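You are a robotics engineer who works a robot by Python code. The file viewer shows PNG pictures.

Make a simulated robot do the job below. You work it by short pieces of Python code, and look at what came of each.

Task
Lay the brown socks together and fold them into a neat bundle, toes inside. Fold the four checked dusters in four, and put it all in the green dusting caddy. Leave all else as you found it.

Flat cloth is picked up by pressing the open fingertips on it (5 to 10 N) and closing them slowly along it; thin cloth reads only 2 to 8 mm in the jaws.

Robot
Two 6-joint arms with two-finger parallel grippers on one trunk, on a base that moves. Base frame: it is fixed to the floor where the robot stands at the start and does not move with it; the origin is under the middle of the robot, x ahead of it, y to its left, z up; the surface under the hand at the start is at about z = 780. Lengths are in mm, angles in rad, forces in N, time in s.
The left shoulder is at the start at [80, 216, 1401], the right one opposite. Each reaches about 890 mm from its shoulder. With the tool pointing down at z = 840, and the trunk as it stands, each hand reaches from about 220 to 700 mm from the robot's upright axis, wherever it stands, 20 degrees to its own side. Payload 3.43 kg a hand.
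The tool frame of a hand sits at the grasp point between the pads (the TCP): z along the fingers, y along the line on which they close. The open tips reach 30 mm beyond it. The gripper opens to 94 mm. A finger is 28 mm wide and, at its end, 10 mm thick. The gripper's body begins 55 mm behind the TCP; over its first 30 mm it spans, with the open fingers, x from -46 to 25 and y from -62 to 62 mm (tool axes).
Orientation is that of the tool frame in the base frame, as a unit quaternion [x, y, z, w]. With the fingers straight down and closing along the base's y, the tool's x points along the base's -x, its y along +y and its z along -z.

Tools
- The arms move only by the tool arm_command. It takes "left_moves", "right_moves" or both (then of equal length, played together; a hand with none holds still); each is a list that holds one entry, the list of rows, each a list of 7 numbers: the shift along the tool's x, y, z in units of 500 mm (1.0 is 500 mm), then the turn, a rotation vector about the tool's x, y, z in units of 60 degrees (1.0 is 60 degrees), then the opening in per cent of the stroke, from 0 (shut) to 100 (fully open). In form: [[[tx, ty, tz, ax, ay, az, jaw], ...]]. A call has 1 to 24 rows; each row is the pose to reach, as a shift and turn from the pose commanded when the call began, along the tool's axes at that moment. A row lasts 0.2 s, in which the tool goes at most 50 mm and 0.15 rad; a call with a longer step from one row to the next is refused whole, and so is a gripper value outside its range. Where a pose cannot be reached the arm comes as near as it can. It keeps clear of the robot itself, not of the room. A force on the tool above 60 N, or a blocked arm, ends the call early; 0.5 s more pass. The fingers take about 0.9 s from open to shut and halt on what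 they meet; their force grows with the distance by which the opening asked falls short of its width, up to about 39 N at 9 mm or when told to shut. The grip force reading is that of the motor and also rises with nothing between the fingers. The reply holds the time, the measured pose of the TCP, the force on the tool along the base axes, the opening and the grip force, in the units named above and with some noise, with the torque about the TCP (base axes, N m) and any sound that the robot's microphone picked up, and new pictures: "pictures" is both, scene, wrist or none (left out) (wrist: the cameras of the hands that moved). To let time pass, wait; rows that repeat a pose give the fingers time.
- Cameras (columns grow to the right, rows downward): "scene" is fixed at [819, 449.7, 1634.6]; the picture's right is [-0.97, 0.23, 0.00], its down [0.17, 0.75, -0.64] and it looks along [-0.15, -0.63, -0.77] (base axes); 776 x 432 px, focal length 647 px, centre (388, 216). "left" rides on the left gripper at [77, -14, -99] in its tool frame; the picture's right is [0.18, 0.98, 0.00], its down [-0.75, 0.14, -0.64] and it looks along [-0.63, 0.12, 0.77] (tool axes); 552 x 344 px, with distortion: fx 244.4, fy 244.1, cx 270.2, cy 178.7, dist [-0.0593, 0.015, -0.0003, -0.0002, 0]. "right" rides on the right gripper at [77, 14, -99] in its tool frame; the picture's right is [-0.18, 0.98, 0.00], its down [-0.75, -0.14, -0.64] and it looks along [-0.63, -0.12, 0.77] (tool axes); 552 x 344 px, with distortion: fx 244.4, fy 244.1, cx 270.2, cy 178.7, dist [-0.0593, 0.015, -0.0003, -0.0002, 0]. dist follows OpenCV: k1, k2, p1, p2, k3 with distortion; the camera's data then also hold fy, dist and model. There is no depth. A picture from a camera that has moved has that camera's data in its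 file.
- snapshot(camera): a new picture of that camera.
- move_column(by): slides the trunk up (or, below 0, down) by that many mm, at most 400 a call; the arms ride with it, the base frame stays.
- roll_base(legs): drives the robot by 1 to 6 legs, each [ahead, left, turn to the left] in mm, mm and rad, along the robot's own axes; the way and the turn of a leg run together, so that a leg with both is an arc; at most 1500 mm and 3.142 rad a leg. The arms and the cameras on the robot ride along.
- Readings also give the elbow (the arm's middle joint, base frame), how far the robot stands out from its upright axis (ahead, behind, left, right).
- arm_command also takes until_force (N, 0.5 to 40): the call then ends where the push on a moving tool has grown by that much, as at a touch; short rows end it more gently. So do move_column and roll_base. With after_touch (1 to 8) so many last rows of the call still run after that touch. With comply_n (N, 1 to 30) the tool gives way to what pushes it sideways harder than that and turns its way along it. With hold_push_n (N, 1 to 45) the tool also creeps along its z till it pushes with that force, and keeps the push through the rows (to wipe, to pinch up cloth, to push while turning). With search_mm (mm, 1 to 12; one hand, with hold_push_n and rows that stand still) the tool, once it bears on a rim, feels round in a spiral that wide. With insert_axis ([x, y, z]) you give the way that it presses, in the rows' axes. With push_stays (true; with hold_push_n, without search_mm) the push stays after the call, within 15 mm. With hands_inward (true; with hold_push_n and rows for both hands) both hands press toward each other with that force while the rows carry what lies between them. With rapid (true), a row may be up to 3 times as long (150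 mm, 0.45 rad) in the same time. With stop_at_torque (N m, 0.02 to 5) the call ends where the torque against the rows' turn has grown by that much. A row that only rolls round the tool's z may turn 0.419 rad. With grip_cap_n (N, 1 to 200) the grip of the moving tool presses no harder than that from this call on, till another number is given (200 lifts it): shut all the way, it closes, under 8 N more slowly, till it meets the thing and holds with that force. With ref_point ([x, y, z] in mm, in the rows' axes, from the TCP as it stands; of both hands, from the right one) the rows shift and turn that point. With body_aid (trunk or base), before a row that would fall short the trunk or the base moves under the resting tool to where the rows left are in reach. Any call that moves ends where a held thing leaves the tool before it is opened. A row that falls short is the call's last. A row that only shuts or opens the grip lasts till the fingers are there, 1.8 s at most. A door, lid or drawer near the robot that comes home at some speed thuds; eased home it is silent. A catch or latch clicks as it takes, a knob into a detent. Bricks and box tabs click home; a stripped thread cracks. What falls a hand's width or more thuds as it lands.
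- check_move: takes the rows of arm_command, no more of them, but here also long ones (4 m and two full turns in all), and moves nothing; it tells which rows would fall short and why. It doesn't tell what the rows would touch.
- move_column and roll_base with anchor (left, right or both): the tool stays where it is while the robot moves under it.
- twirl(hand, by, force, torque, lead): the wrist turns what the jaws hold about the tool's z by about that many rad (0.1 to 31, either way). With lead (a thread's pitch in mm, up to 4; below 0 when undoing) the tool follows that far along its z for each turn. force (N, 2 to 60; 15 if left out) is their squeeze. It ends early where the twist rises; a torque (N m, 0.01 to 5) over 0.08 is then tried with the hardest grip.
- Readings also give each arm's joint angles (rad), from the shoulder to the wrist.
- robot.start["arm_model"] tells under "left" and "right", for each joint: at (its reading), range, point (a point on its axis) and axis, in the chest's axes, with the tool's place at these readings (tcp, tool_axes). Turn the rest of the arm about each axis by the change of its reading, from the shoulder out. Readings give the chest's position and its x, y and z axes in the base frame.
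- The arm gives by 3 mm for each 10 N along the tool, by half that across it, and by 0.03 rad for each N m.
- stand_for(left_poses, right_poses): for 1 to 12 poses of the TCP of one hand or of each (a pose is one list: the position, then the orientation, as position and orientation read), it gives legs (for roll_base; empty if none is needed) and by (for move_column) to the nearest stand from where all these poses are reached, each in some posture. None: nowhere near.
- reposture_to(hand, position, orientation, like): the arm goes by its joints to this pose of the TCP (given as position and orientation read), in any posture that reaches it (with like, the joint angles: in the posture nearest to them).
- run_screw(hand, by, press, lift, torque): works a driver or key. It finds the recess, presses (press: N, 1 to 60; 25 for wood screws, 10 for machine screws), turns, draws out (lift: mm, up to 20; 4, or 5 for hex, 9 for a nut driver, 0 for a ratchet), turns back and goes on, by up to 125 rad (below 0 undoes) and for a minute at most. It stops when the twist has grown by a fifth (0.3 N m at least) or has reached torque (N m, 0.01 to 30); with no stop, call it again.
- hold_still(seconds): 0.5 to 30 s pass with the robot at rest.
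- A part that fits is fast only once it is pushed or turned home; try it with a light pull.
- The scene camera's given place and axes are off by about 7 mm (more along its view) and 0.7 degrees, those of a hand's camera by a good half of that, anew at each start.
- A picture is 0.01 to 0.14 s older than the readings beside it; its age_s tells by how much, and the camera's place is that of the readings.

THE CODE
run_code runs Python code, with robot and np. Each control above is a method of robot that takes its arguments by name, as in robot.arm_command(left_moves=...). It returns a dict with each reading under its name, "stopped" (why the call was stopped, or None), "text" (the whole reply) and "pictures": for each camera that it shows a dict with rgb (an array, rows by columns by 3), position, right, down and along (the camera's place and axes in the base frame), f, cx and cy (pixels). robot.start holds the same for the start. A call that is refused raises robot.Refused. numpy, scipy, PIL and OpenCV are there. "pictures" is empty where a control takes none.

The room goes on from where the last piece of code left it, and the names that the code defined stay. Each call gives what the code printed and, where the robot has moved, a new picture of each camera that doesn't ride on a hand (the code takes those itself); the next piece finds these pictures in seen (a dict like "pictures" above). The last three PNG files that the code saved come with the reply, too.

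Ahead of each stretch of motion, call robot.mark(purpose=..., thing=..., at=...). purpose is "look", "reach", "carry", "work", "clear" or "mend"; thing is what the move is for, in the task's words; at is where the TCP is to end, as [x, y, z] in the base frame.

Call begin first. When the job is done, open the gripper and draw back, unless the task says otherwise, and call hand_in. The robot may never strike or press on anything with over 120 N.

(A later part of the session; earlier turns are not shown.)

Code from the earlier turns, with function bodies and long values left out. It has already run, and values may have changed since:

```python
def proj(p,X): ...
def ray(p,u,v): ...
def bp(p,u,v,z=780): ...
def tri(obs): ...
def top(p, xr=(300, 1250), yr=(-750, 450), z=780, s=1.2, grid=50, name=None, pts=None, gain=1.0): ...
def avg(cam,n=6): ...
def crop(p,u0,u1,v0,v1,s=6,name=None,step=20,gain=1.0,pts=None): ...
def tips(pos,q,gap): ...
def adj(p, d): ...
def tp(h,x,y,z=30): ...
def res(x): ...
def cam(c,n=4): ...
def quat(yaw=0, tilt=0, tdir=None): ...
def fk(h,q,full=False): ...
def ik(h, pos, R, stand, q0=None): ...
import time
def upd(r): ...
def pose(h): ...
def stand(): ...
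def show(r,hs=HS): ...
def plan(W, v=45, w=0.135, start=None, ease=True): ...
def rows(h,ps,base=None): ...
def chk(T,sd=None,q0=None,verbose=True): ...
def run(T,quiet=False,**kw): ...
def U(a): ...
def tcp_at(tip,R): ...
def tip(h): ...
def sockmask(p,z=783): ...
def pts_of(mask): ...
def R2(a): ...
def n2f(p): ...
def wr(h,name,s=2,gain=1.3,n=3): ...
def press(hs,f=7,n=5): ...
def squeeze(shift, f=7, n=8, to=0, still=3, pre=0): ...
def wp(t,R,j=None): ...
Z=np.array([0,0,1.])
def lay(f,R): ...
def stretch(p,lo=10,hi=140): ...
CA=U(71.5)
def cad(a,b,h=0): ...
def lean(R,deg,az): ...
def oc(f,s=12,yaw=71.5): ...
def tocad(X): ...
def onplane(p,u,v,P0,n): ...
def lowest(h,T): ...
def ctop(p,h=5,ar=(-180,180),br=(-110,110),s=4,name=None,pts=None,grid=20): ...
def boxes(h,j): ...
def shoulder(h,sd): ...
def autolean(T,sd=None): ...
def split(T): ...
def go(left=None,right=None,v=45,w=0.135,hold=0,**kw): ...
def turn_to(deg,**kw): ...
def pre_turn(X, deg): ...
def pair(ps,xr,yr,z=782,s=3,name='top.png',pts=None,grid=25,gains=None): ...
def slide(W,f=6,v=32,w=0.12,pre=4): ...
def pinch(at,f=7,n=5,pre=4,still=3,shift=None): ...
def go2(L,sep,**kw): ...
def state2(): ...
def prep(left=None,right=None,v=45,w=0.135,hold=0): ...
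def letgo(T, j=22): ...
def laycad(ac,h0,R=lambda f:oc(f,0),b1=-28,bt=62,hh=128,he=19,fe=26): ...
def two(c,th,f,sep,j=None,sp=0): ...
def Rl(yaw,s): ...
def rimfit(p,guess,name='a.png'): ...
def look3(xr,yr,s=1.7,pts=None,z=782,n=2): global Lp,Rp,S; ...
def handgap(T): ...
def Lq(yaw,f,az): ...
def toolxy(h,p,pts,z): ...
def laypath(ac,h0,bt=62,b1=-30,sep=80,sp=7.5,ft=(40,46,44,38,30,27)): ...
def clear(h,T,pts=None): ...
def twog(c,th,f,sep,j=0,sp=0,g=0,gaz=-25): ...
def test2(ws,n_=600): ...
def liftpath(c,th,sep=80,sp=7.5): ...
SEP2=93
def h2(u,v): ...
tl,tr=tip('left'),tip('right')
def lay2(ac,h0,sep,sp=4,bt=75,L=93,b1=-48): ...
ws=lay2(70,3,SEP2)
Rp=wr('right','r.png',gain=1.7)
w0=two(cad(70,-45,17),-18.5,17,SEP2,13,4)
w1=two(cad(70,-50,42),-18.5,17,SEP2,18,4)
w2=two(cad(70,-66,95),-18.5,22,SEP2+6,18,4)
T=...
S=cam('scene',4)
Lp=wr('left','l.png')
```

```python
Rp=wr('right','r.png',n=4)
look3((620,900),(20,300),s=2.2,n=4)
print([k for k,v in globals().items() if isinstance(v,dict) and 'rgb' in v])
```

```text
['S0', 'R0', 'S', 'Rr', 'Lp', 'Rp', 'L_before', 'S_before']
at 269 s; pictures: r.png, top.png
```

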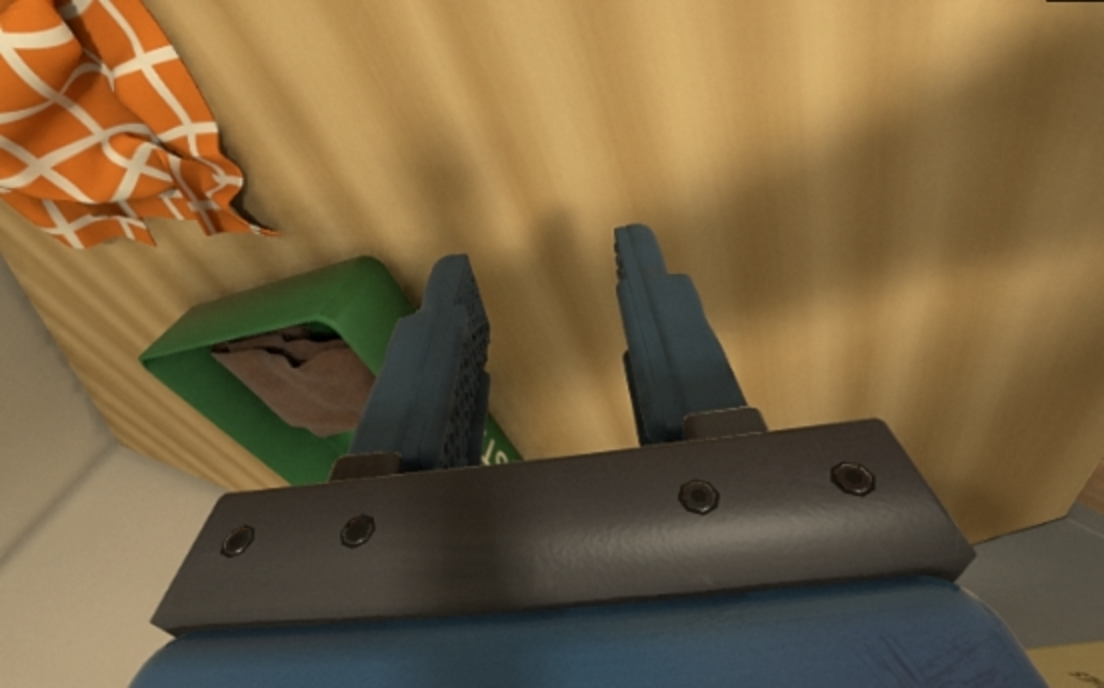

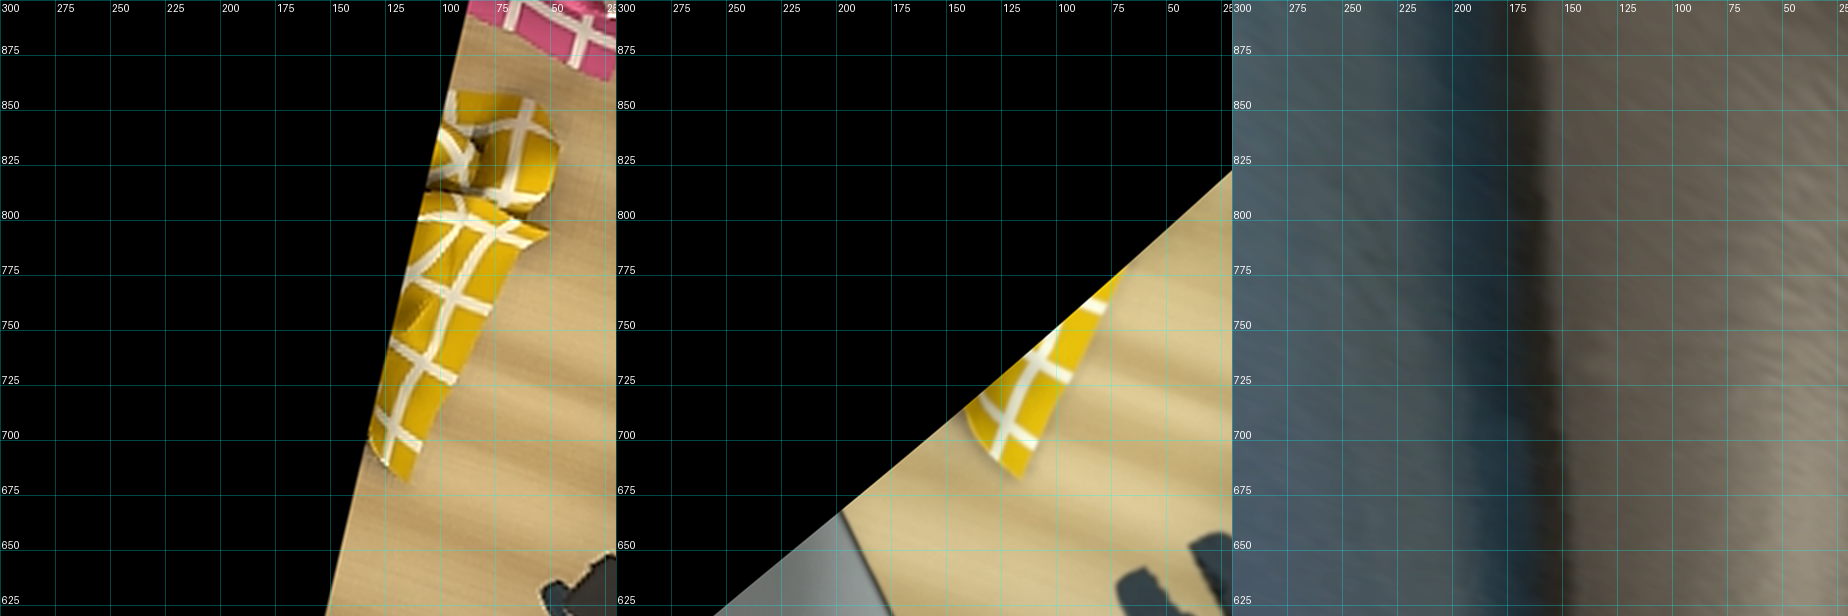

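```python
robot.mark(purpose='reach',thing='yellow checked duster',at=[704,119,816])
r=go(left=[([695,113,860],lean(quat(-162),3,-15),9),([704,119,817],quat(-165),9)],right=[wp([500,-370,875],lean(quat(50),8,-25),42),wp([470,-420,870],lean(quat(45),6,-30),42)],v=[45,25])
z=pose('left')[0][2]-2
robot.mark(purpose='work',thing='yellow checked duster',at=[533,-262,812])
r=slide({'left':[([635,74,z],quat(-148),None),([578,-4,z],quat(-128),None),([549,-130,z],quat(-110),None),([533,-262,z],quat(-102),None)]},v=30)
S=cam('scene',4);top(S,(350,850),(-350,200),z=782,s=1.8,name='top.png',gain=1.2,grid=25);Lp=wr('left','l.png');Rp=wr('right','r.png')
```

```text
right extra tilt [4. 6. 8. 8. 8. 8.]
left 6 rows; worst ik 0.0 at 5 last 0.0 min elbow z 953 max dq 0.18 end q [-0.02  0.46  0.    1.37 -0.   -1.83 -2.65]
right 6 rows; worst ik 0.0 at 0 last 0.0 min elbow z 932 max dq 0.09 end q [ 0.37  0.15  0.    2.08  0.01 -1.99 -1.37]
   left rim (97.1, 'body', 5) low (855.0, 'carr', 5)
   right rim (130.1, 'fing', 0) low (923.7, 'carr', 5)
t 270.9 stopped: None chest [  83.7   39.5  -12.1 1285.2]
  left [702.9, 118.7, 816.3] F [-0.3, -0.4, -0.1] gap 10.2 gf 0.0 q [-0.016, 0.457, 0.0, 1.372, 0.005, -1.831, -2.656] el [395.0, 190.0, 977.0]
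  right [464.1, -416.1, 900.4] F [-0.1, 0.5, 1.2] gap 40.8 gf 0.1 q [0.368, 0.159, 0.0, 2.075, -0.005, -1.995, -1.365] el [195.0, -240.0, 933.0]
  | left joints allow a turn about the tool's z of: [0.349, -5.585] | right joints allow a turn about the tool's z of: [4.363, -1.571]
left 20 rows; worst ik 0.0 at 18 last 0.0 min elbow z 944 max dq 0.17 end q [-0.78  0.75  0.    0.85  0.   -1.6  -0.79]
t 275.3 stopped: None chest [  82.9   39.5  -12.1 1285.2]
  left [535.1, -262.6, 811.5] F [-0.4, 2.0, 5.6] gap 9.2 gf 0.0 q [-0.777, 0.766, 0.0, 0.815, -0.002, -1.587, -0.796] el [360.0, 2.0, 1050.0]
  | left joints allow a turn about the tool's z of: [2.094, -3.665]
at 275 s; pictures: scene, top.png, l.png, r.png
```

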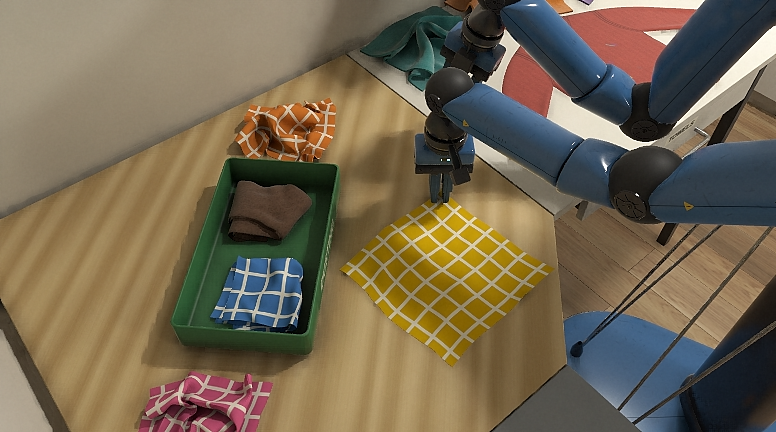

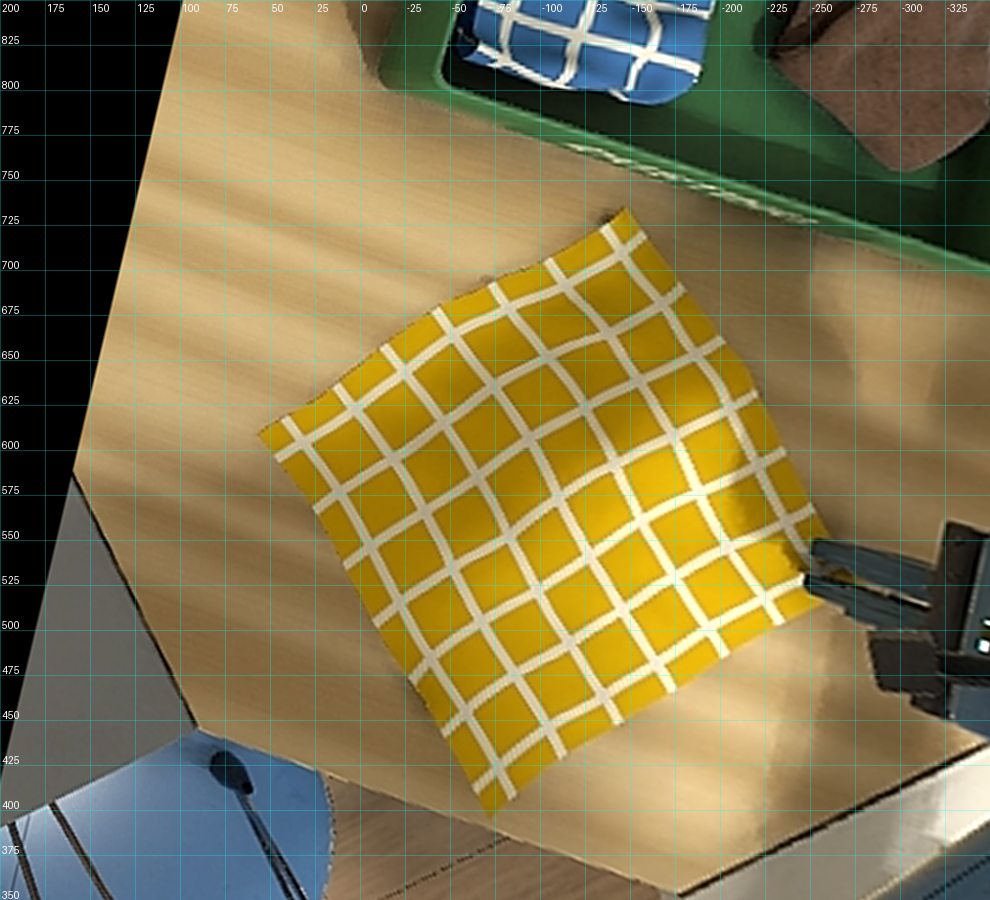

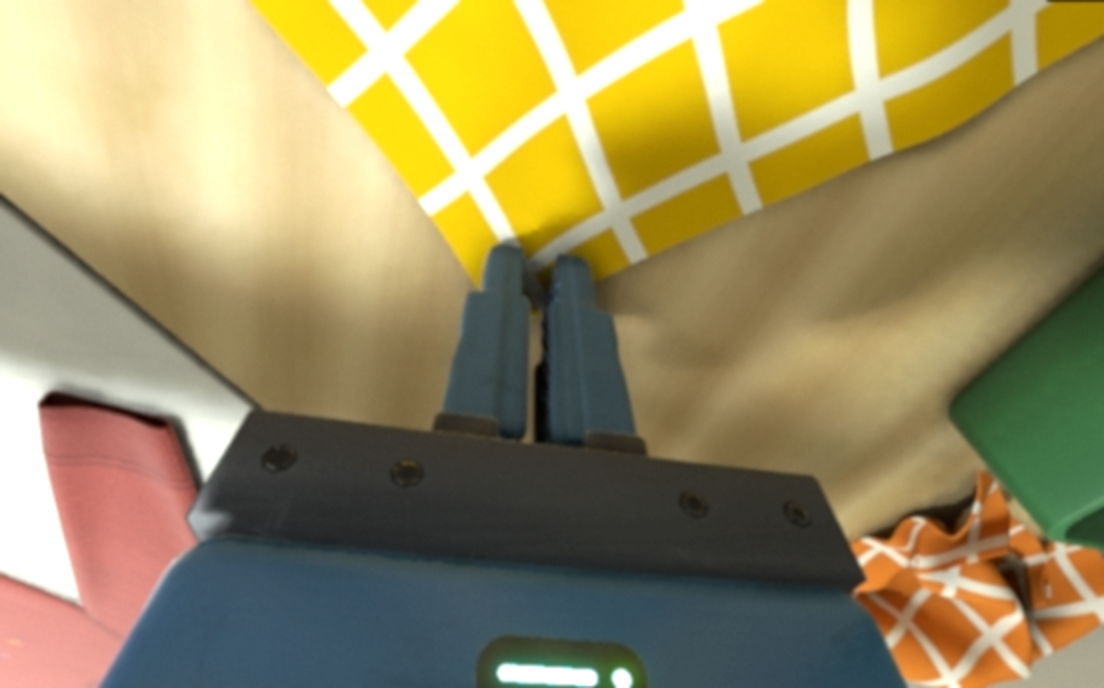

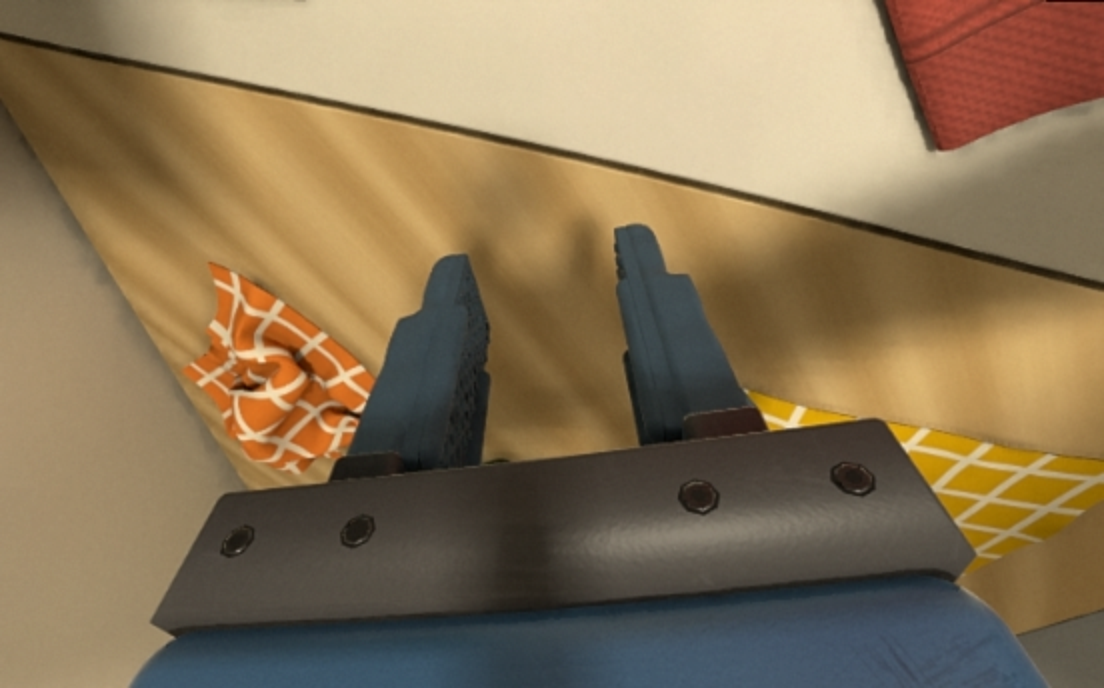

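```python
eL=np.array([678,-41,0.]);eR=np.array([467,-173,0.]); d=(eL-eR)/np.linalg.norm(eL-eR); th1=np.degrees(np.arctan2(d[1],d[0]))-90
gL=eL-28*d; gR=eR+28*d; print(th1,gL,gR)
p,R=pose('left'); pr,Rr_=pose('right')
robot.mark(purpose='reach',thing='yellow checked duster',at=list(map(float,gL+825*Z)))
T=prep(left=[(p+[3,4,22],R,14),([600,-150,862],quat(-126),34),(gL+[-2,-4,850],quat(th1-88),42),(gL+826*Z,quat(th1-90),42)],
       right=[(pr+[0,6,0],Rr_,42),([470,-330,880],lean(quat(40),6,-20),42),(gR+[0,-14,852],quat(th1+91),42),(gR+826*Z,quat(th1+90),42)],v=[25,45,45,25])
print(handgap(T)); assert handgap(T)[0]>10
r=run(T)
Lp=wr('left','l.png',gain=1.0);Rp=wr('right','r.png',gain=1.2)
```

```text
-57.97021484300302 [654.26 -55.85   0.  ] [ 490.74 -158.15    0.  ]
right extra tilt [2. 2. 4. 6. 6. 8. 8. 8. 8. 6. 3.]
left 11 rows; worst ik 0.0 at 9 last 0.0 min elbow z 992 max dq 0.18 end q [-0.36  0.53  0.    1.27  0.   -1.81 -2.01]
right 11 rows; worst ik 0.0 at 7 last 0.0 min elbow z 924 max dq 0.14 end q [-0.29  0.07  0.    1.95  0.   -1.97 -0.48]
   left rim (72.2, 'body', 10) low (862.8, 'carr', 0)
   right rim (191.3, 'fing', 6) low (861.8, 'carr', 10)
(47.7, 'wrist', 0)
t 277.9 stopped: None chest [  83.7   39.4  -12.1 1285.2]
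  left [652.7, -55.0, 822.4] F [0.0, 0.3, -1.2] gap 42.2 gf 0.1 q [-0.361, 0.527, 0.0, 1.276, 0.007, -1.806, -2.005] el [387.0, 118.0, 991.0]
  right [489.0, -157.8, 826.2] F [-0.7, 1.3, 0.7] gap 40.8 gf 0.0 q [-0.291, 0.065, 0.0, 1.957, 0.002, -1.967, -0.478] el [177.0, -183.0, 926.0]
  | left joints allow a turn about the tool's z of: [0.873, -4.887] | right joints allow a turn about the tool's z of: [3.491, -2.443]
at 278 s; pictures: scene, l.png, r.png
```

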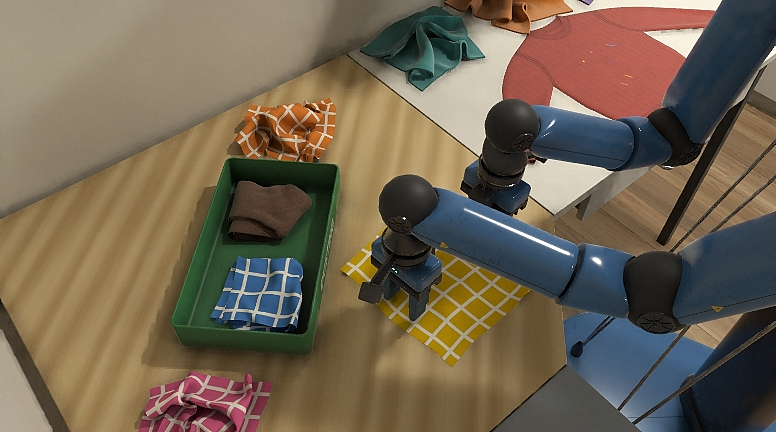

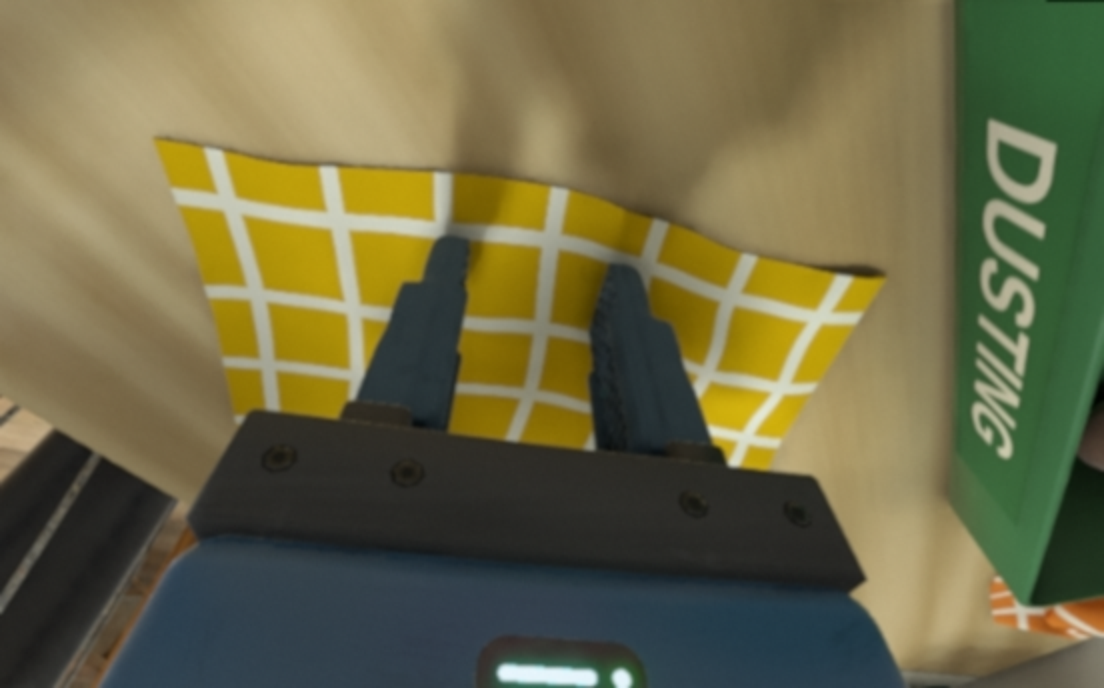

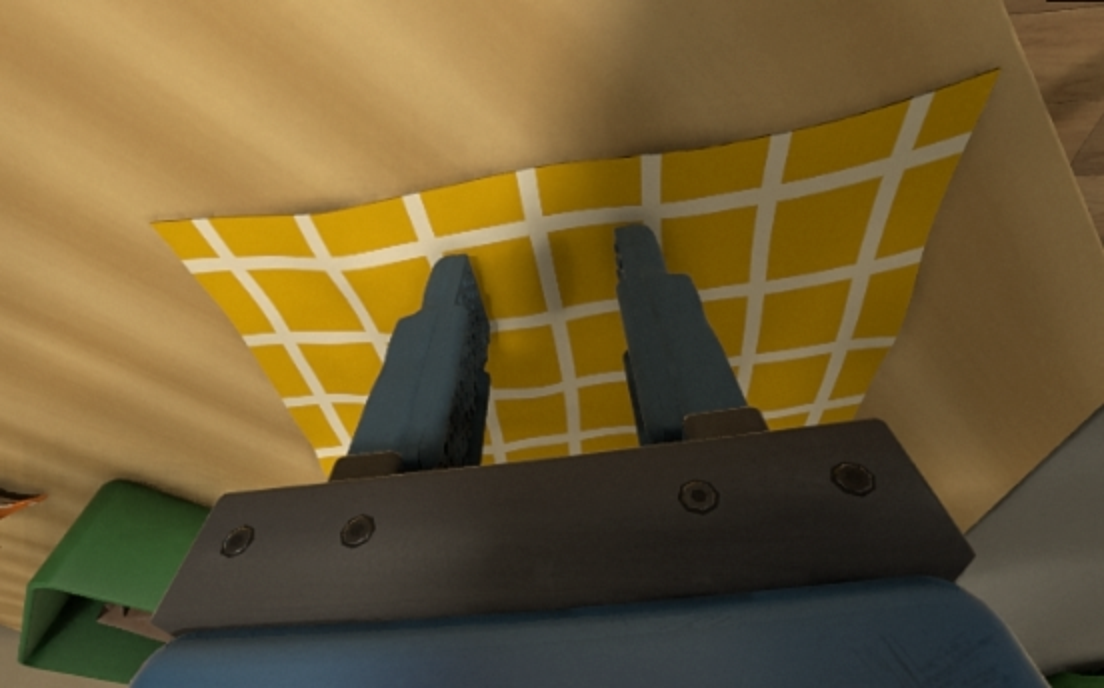

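```python
oL=toolxy('left',Lp,[(560,188),(551,238),(540,328)],784);oR=toolxy('right',Rp,[(525,171),(537,225),(557,316)],782)
for o in oL+oR: print(o)
def fold1path(c0,th0,sep,ct,th,f0=(10,22),fl=(24,31,40,40)):
    ct=np.array([ct[0],ct[1],780.]); c0=np.array([c0[0],c0[1],780.]); F=U(th)
    ws=[twog(c0+60*Z,th0,f0[0],sep,0,0,3,-10),twog(c0+(ct-c0)*.25+130*Z,th0+(th-th0)*.3,f0[1],sep+2,0,0,6,-10),twog(ct+3*F+132*Z,th,fl[0],sep+2,0,0,4,-10)]
    ws+=[twog(ct+a*F+h*Z,th,f,sep+2,0,0,g,-10) for (a,h),f,g in zip(((-6,108),(-58,66),(-105,24),(-128,10)),fl,(3,0,0,0))]
    return ws
cm=(gL+gR)/2
for ct,th in (((630,-180),-50),((640,-185),-48),((640,-185),-42)):
    print(ct,th,test2(fold1path(cm,th1,193,ct,th)))
```

```text
(array([680.9, -41.3, 784. ]), array([31.4,  3.5, 38.2]))
(array([667.4, -50.5, 784. ]), array([15. ,  4. , 38.3]))
(array([638.9, -72.1, 784. ]), array([-20.6,   7.1,  38.5]))
(array([ 467.3, -174. ,  782. ]), array([29.2, -1.3, 42.8]))
(array([ 481.7, -164.9,  782. ]), array([12.1, -1.1, 43.7]))
(array([ 511.9, -145.7,  782. ]), array([-23.6,  -0.9,  45.5]))
(630, -180) -50 ((93.1, 'wrist', 2), (66.8, 'fing', 6), (159.8, 'fing', 6), 'right hand would fall short: row 3, 4 (row 3: joint 5 at its end (1 is at the shoulder); short by 34.0 mm and 0.105 rad; another posture of the arm reaches the last pose; with body_aid the robot looks for a place from which the rows are in reach)')
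(640, -185) -48 ((93.0, 'wrist', 2), (62.1, 'fing', 7), (144.9, 'fing', 6), 'right hand would fall short: row 3, 4 (row 3: joint 5 at its end (1 is at the shoulder); short by 22.0 mm and 0.07 rad; another posture of the arm reaches the last pose; with body_aid the robot looks for a place from which the rows are in reach)')
(640, -185) -42 ((93.0, 'wrist', 2), (70.2, 'fing', 7), (138.7, 'fing', 6), 'right hand would fall short: row 3, 4 (row 3: joint 5 at its end (1 is at the shoulder); short by 23.0 mm and 0.07 rad; another posture of the arm reaches the last pose; with body_aid the robot looks for a place from which the rows are in reach)')
at 278 s; pictures: scene
```

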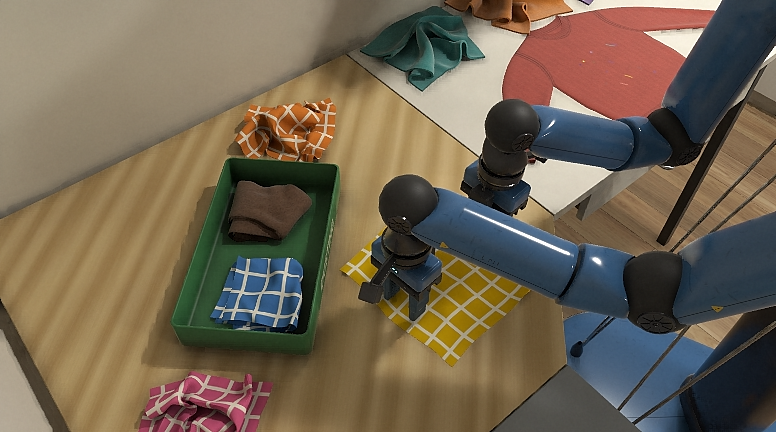

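```python
def fold1path(c0,th0,sep,ct,th,f0=(10,22),fl=(24,31,40,40),gs=(7,14,9,6)):
    ct=np.array([ct[0],ct[1],780.]); c0=np.array([c0[0],c0[1],780.]); F=U(th)
    ws=[twog(c0+60*Z,th0,f0[0],sep,0,0,gs[0],-10),twog(c0+(ct-c0)*.25+130*Z,th0+(th-th0)*.3,f0[1],sep+2,0,0,gs[1],-10),twog(ct+3*F+132*Z,th,fl[0],sep+2,0,0,gs[2],-10)]
    ws+=[twog(ct+a*F+h*Z,th,f,sep+2,0,0,g,-10) for (a,h),f,g in zip(((-6,108),(-58,66),(-105,24),(-128,10)),fl,(gs[3],0,0,0))]
    return ws
t=test2(fold1path(cm,th1,193,(640,-185),-48)); print(t); assert 'every row' in t[3]
gL=np.array([656,-58.5,0.]);gR=np.array([491,-158.8,0.])
robot.mark(purpose='work',thing='yellow checked duster',at=list(map(float,gL+812*Z)))
r=pinch({'left':gL+815*Z,'right':gR+815*Z},f=7,n=5,pre=4,still=3)
Lp=wr('left','l.png',gain=1.0);Rp=wr('right','r.png',gain=1.2)
```

```text
((92.0, 'wrist', 2), (61.7, 'fing', 7), (148.5, 'fing', 6), 'every row is in reach')
t 281.6 stopped: None chest [  82.2   39.7  -12.1 1285.2]
  left [655.9, -59.3, 811.4] F [0.9, 0.7, 6.5] gap 2.4 gf 26.0 q [-0.367, 0.538, 0.0, 1.22, 0.002, -1.756, -1.998] el [389.0, 115.0, 993.0]
  right [491.4, -158.8, 812.1] F [-1.1, -0.9, 6.7] gap 2.4 gf 21.9 q [-0.286, 0.061, 0.0, 1.913, 0.003, -1.92, -0.482] el [175.0, -184.0, 926.0]
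  | left joints allow a turn about the tool's z of: [0.873, -4.887] | right joints allow a turn about the tool's z of: [3.491, -2.443]
at 282 s; pictures: scene, l.png, r.png
```

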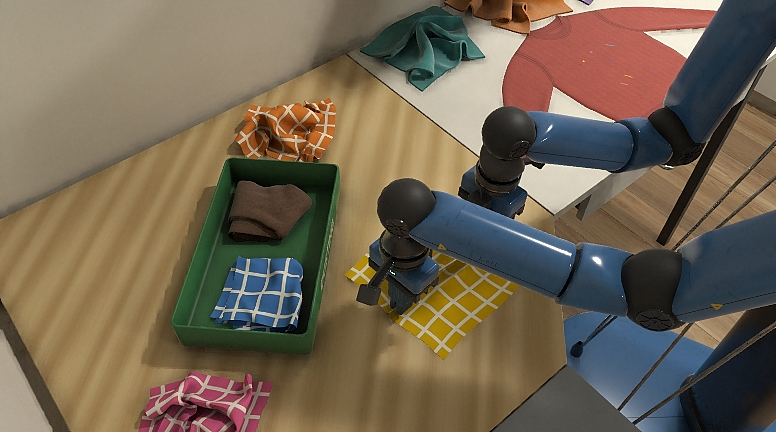

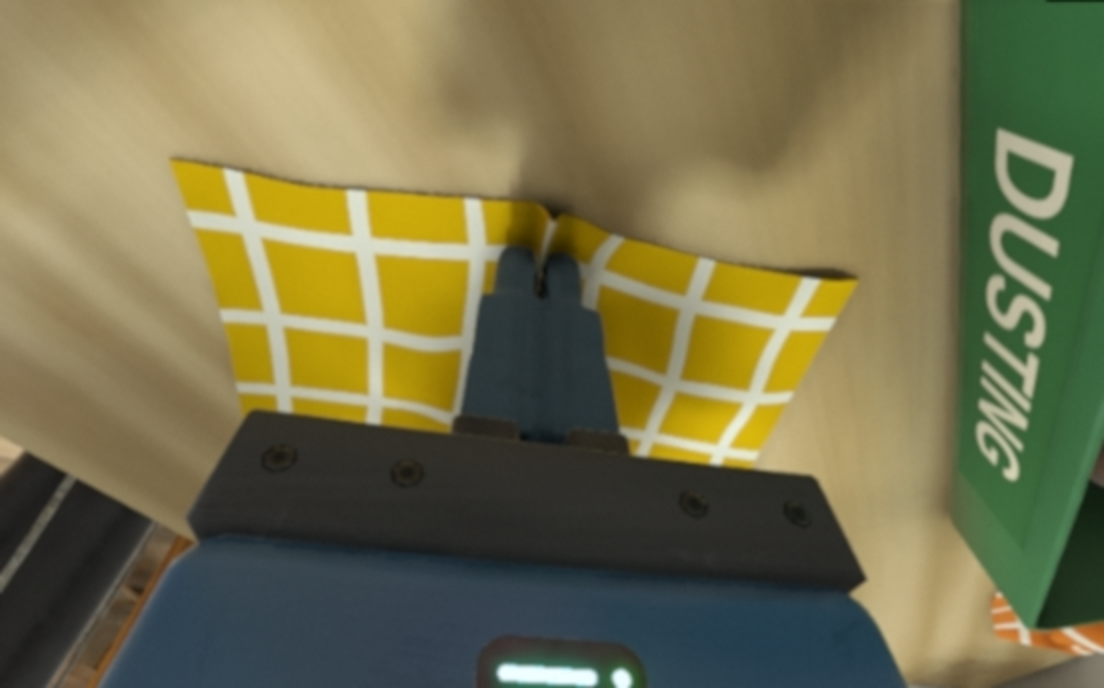

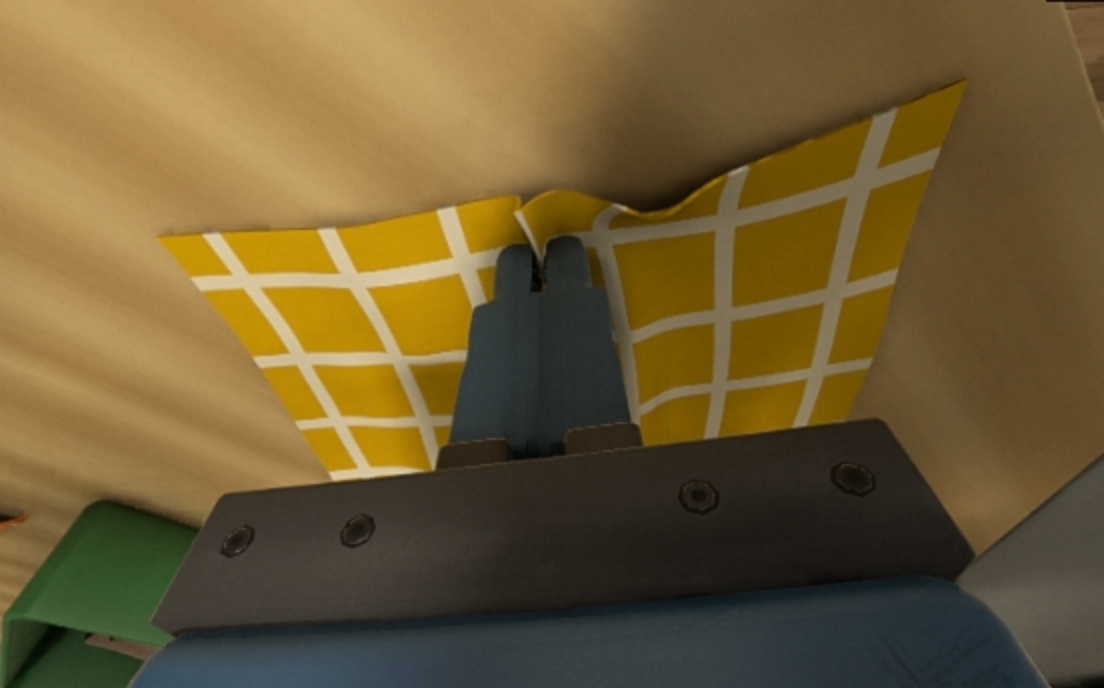

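```python
c,th,sep=state2(); print(c,th,sep)
ws=fold1path(c,th,sep,(640,-185),-48)
robot.mark(purpose='work',thing='yellow checked duster',at=[640,-185,935])
T=prep(left=[w[0] for w in ws[:3]],right=[w[1] for w in ws[:3]],v=[30,32,32],w=0.11)
r=run(T); time.sleep(0.5)
Lp=wr('left','l.png',gain=1.0);Rp=wr('right','r.png',gain=1.2);S=cam('scene',2);crop(S,300,540,110,350,s=4,name='s.png',step=0,gain=1.2)
```

```text
[ 574.52 -109.02  781.77] -58.69211852866718 190.76449876919628
left 10 rows; worst ik 0.0 at 6 last 0.0 min elbow z 954 max dq 0.15 end q [-0.39  0.5   0.    1.6   0.04 -1.55 -1.82]
right 10 rows; worst ik 0.0 at 1 last 0.0 min elbow z 924 max dq 0.1 end q [-0.25  0.16  0.    2.12 -0.36 -1.83 -0.85]
   left rim (76.8, 'body', 0) low (860.3, 'carr', 0)
   right rim (148.0, 'fing', 9) low (859.4, 'carr', 0)
t 284.1 stopped: None chest [  83.7   39.3  -12.1 1285.2]
  left [702.1, -113.0, 932.0] F [-0.9, -2.7, -0.3] gap 2.0 gf 25.6 q [-0.384, 0.494, 0.0, 1.593, 0.045, -1.545, -1.826] el [376.0, 119.0, 984.0]
  right [559.0, -242.1, 934.9] F [0.5, 1.2, 0.6] gap 2.4 gf 21.5 q [-0.246, 0.155, 0.0, 2.119, -0.36, -1.822, -0.853] el [209.0, -185.0, 933.0]
  | left joints allow a turn about the tool's z of: [1.047, -4.712] | right joints allow a turn about the tool's z of: [3.84, -2.094]
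at 286 s; pictures: scene, l.png, r.png, s.png
```

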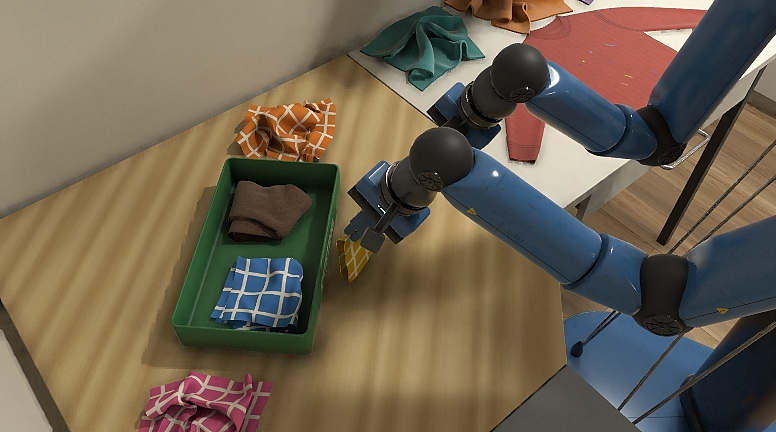

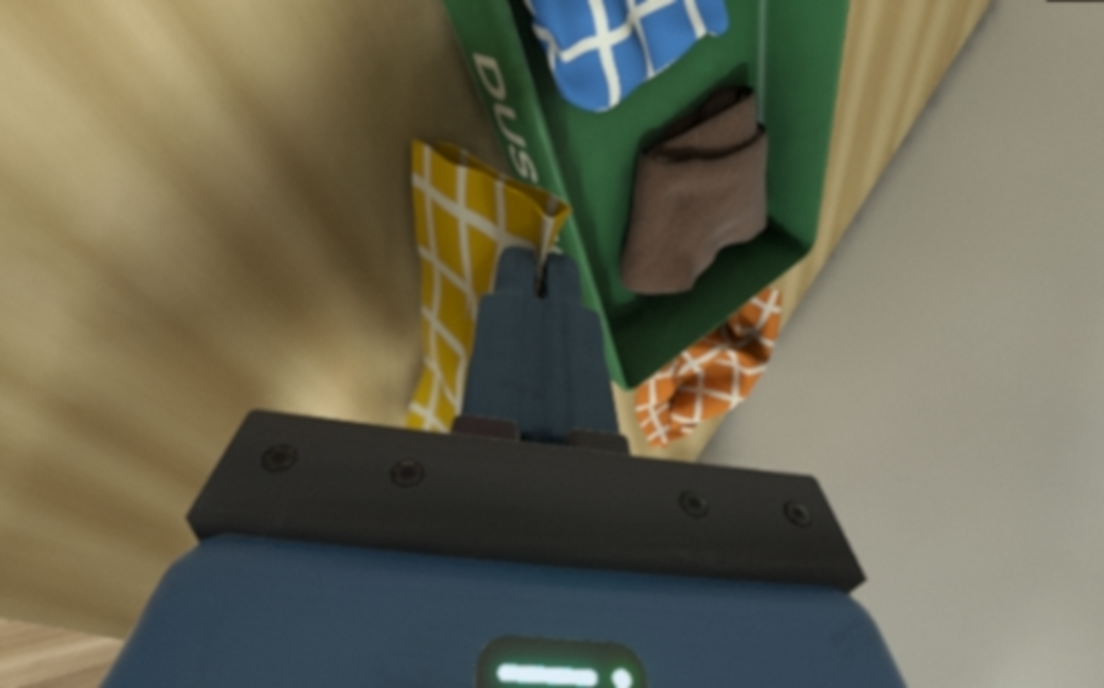

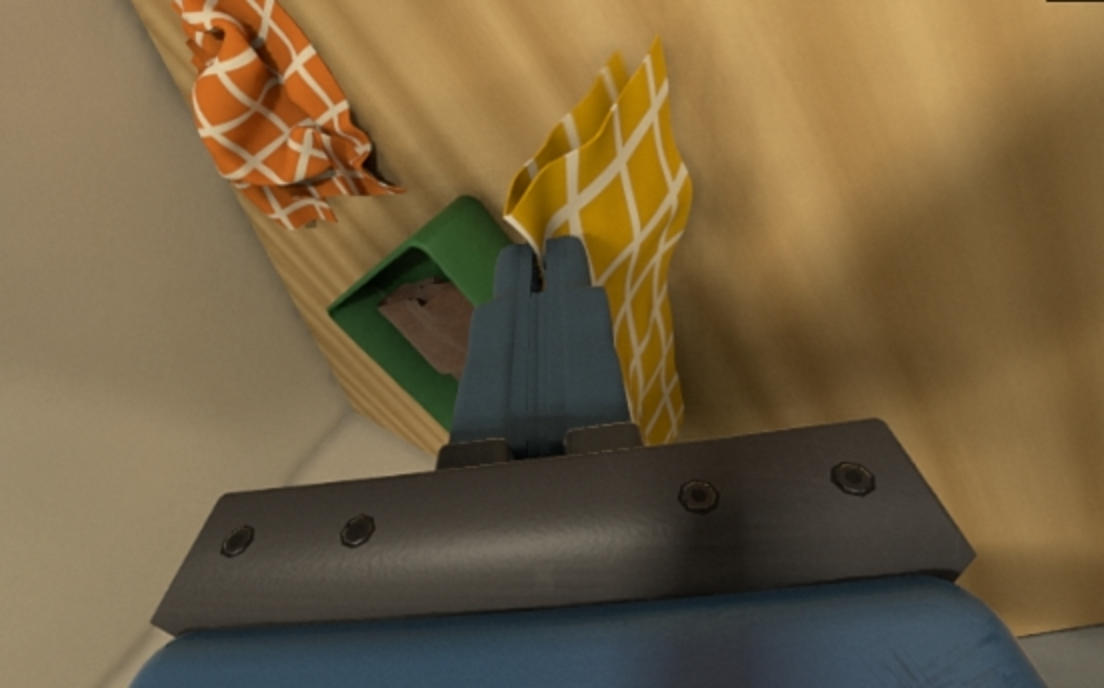

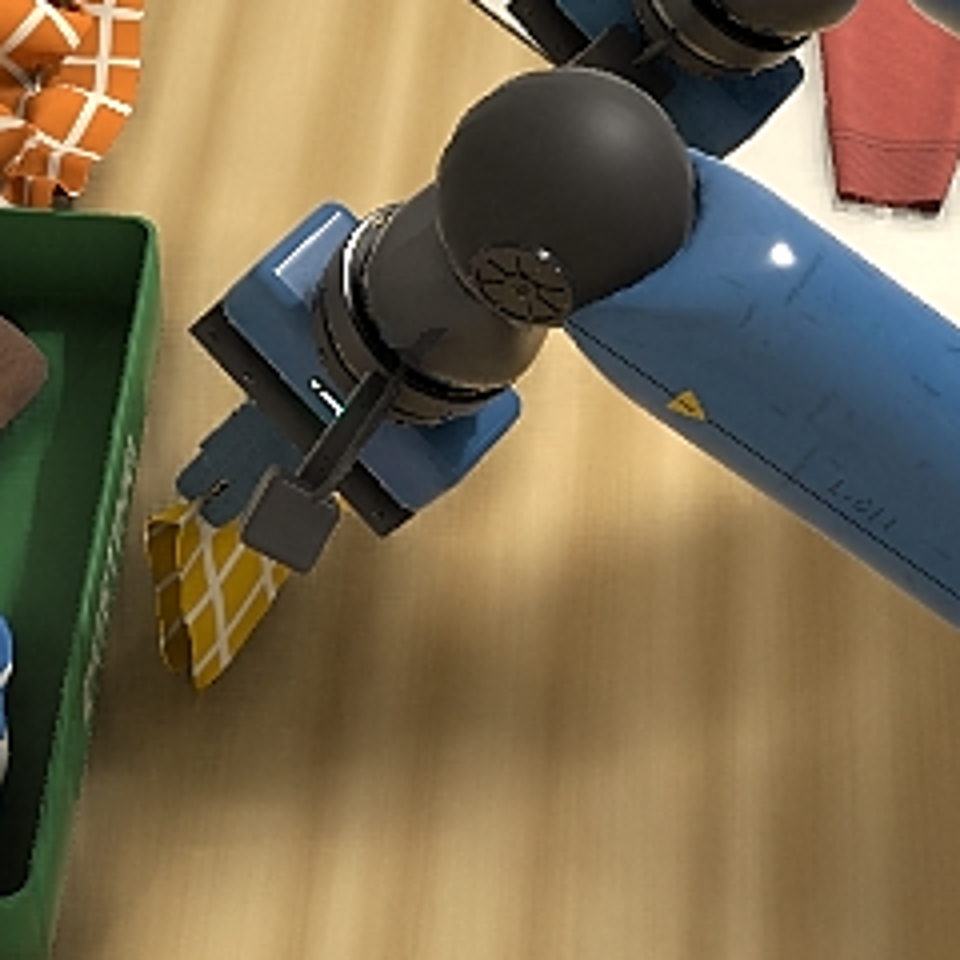

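```python
robot.mark(purpose='work',thing='yellow checked duster',at=[540,-75,813])
T=prep(left=[w[0] for w in ws[3:]],right=[w[1] for w in ws[3:]],v=28,w=0.11)
r=run(T)
def leave1(th,sep,c):
    F=U(th); c=np.array(c,float)
    return [twog(c-16*F+10*Z,th,40,sep,16),twog(c-30*F+42*Z,th,32,sep,24)]
c,th,sep=state2()
wl=leave1(th,sep,c)
robot.mark(purpose='clear',thing='yellow checked duster',at=[520,-55,855])
T=prep(left=[w[0] for w in wl],right=[w[1] for w in wl],v=[16,30],w=0.12)
r=run(letgo(T,15))
look3((430,760),(-300,40),s=1.9)
Lp=wr('left','l.png',gain=1.0);Rp=wr('right','r.png',gain=1.2)
```

```text
left 8 rows; worst ik 0.0 at 7 last 0.0 min elbow z 923 max dq 0.11 end q [-0.22 -0.01  0.    1.84  0.28 -1.19 -1.99]
right 8 rows; worst ik 0.0 at 5 last 0.0 min elbow z 921 max dq 0.11 end q [-0.71 -0.14  0.    1.98 -0.68 -1.63 -0.35]
   left rim (63.2, 'fing', 1) low (815.3, 'body', 7)
   right rim (143.1, 'fing', 0) low (815.3, 'body', 7)
t 287.6 stopped: None chest [  83.5   39.3  -12.1 1285.2]
  left [612.5, -10.7, 813.6] F [-1.2, -4.2, -1.2] gap 2.4 gf 24.8 q [-0.223, -0.012, 0.0, 1.848, 0.272, -1.19, -1.995] el [236.0, 220.0, 923.0]
  right [469.9, -140.1, 812.5] F [0.4, 0.7, -1.4] gap 2.4 gf 21.7 q [-0.714, -0.138, 0.0, 1.977, -0.677, -1.635, -0.34] el [105.0, -194.0, 921.0]
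  | left joints allow a turn about the tool's z of: [0.873, -4.887] | right joints allow a turn about the tool's z of: [3.316, -2.618]
left 4 rows; worst ik 0.0 at 2 last 0.0 min elbow z 922 max dq 0.19 end q [-0.22  0.02  0.    2.01  0.21 -1.51 -1.93]
right 4 rows; worst ik 0.0 at 3 last 0.0 min elbow z 921 max dq 0.11 end q [-0.72 -0.1   0.    2.14 -0.57 -1.85 -0.44]
   left rim (150.9, 'fing', 0) low (817.9, 'body', 0)
   right rim (245.2, 'fing', 0) low (817.3, 'body', 0)
t 290.2 stopped: None chest [  83.5   39.5  -12.1 1285.2]
  left [595.6, 9.0, 856.0] F [0.0, -3.3, -0.6] gap 24.1 gf 0.0 q [-0.216, 0.024, 0.0, 2.0, 0.215, -1.508, -1.93] el [248.0, 215.0, 924.0]
  right [451.9, -119.6, 857.5] F [1.4, -0.1, -1.0] gap 23.5 gf 0.0 q [-0.73, -0.096, 0.0, 2.136, -0.572, -1.855, -0.438] el [118.1, -187.0, 921.0]
  | left joints allow a turn about the tool's z of: [1.047, -4.887] | right joints allow a turn about the tool's z of: [3.316, -2.443]
at 290 s; pictures: scene, top.png, l.png, r.png
```

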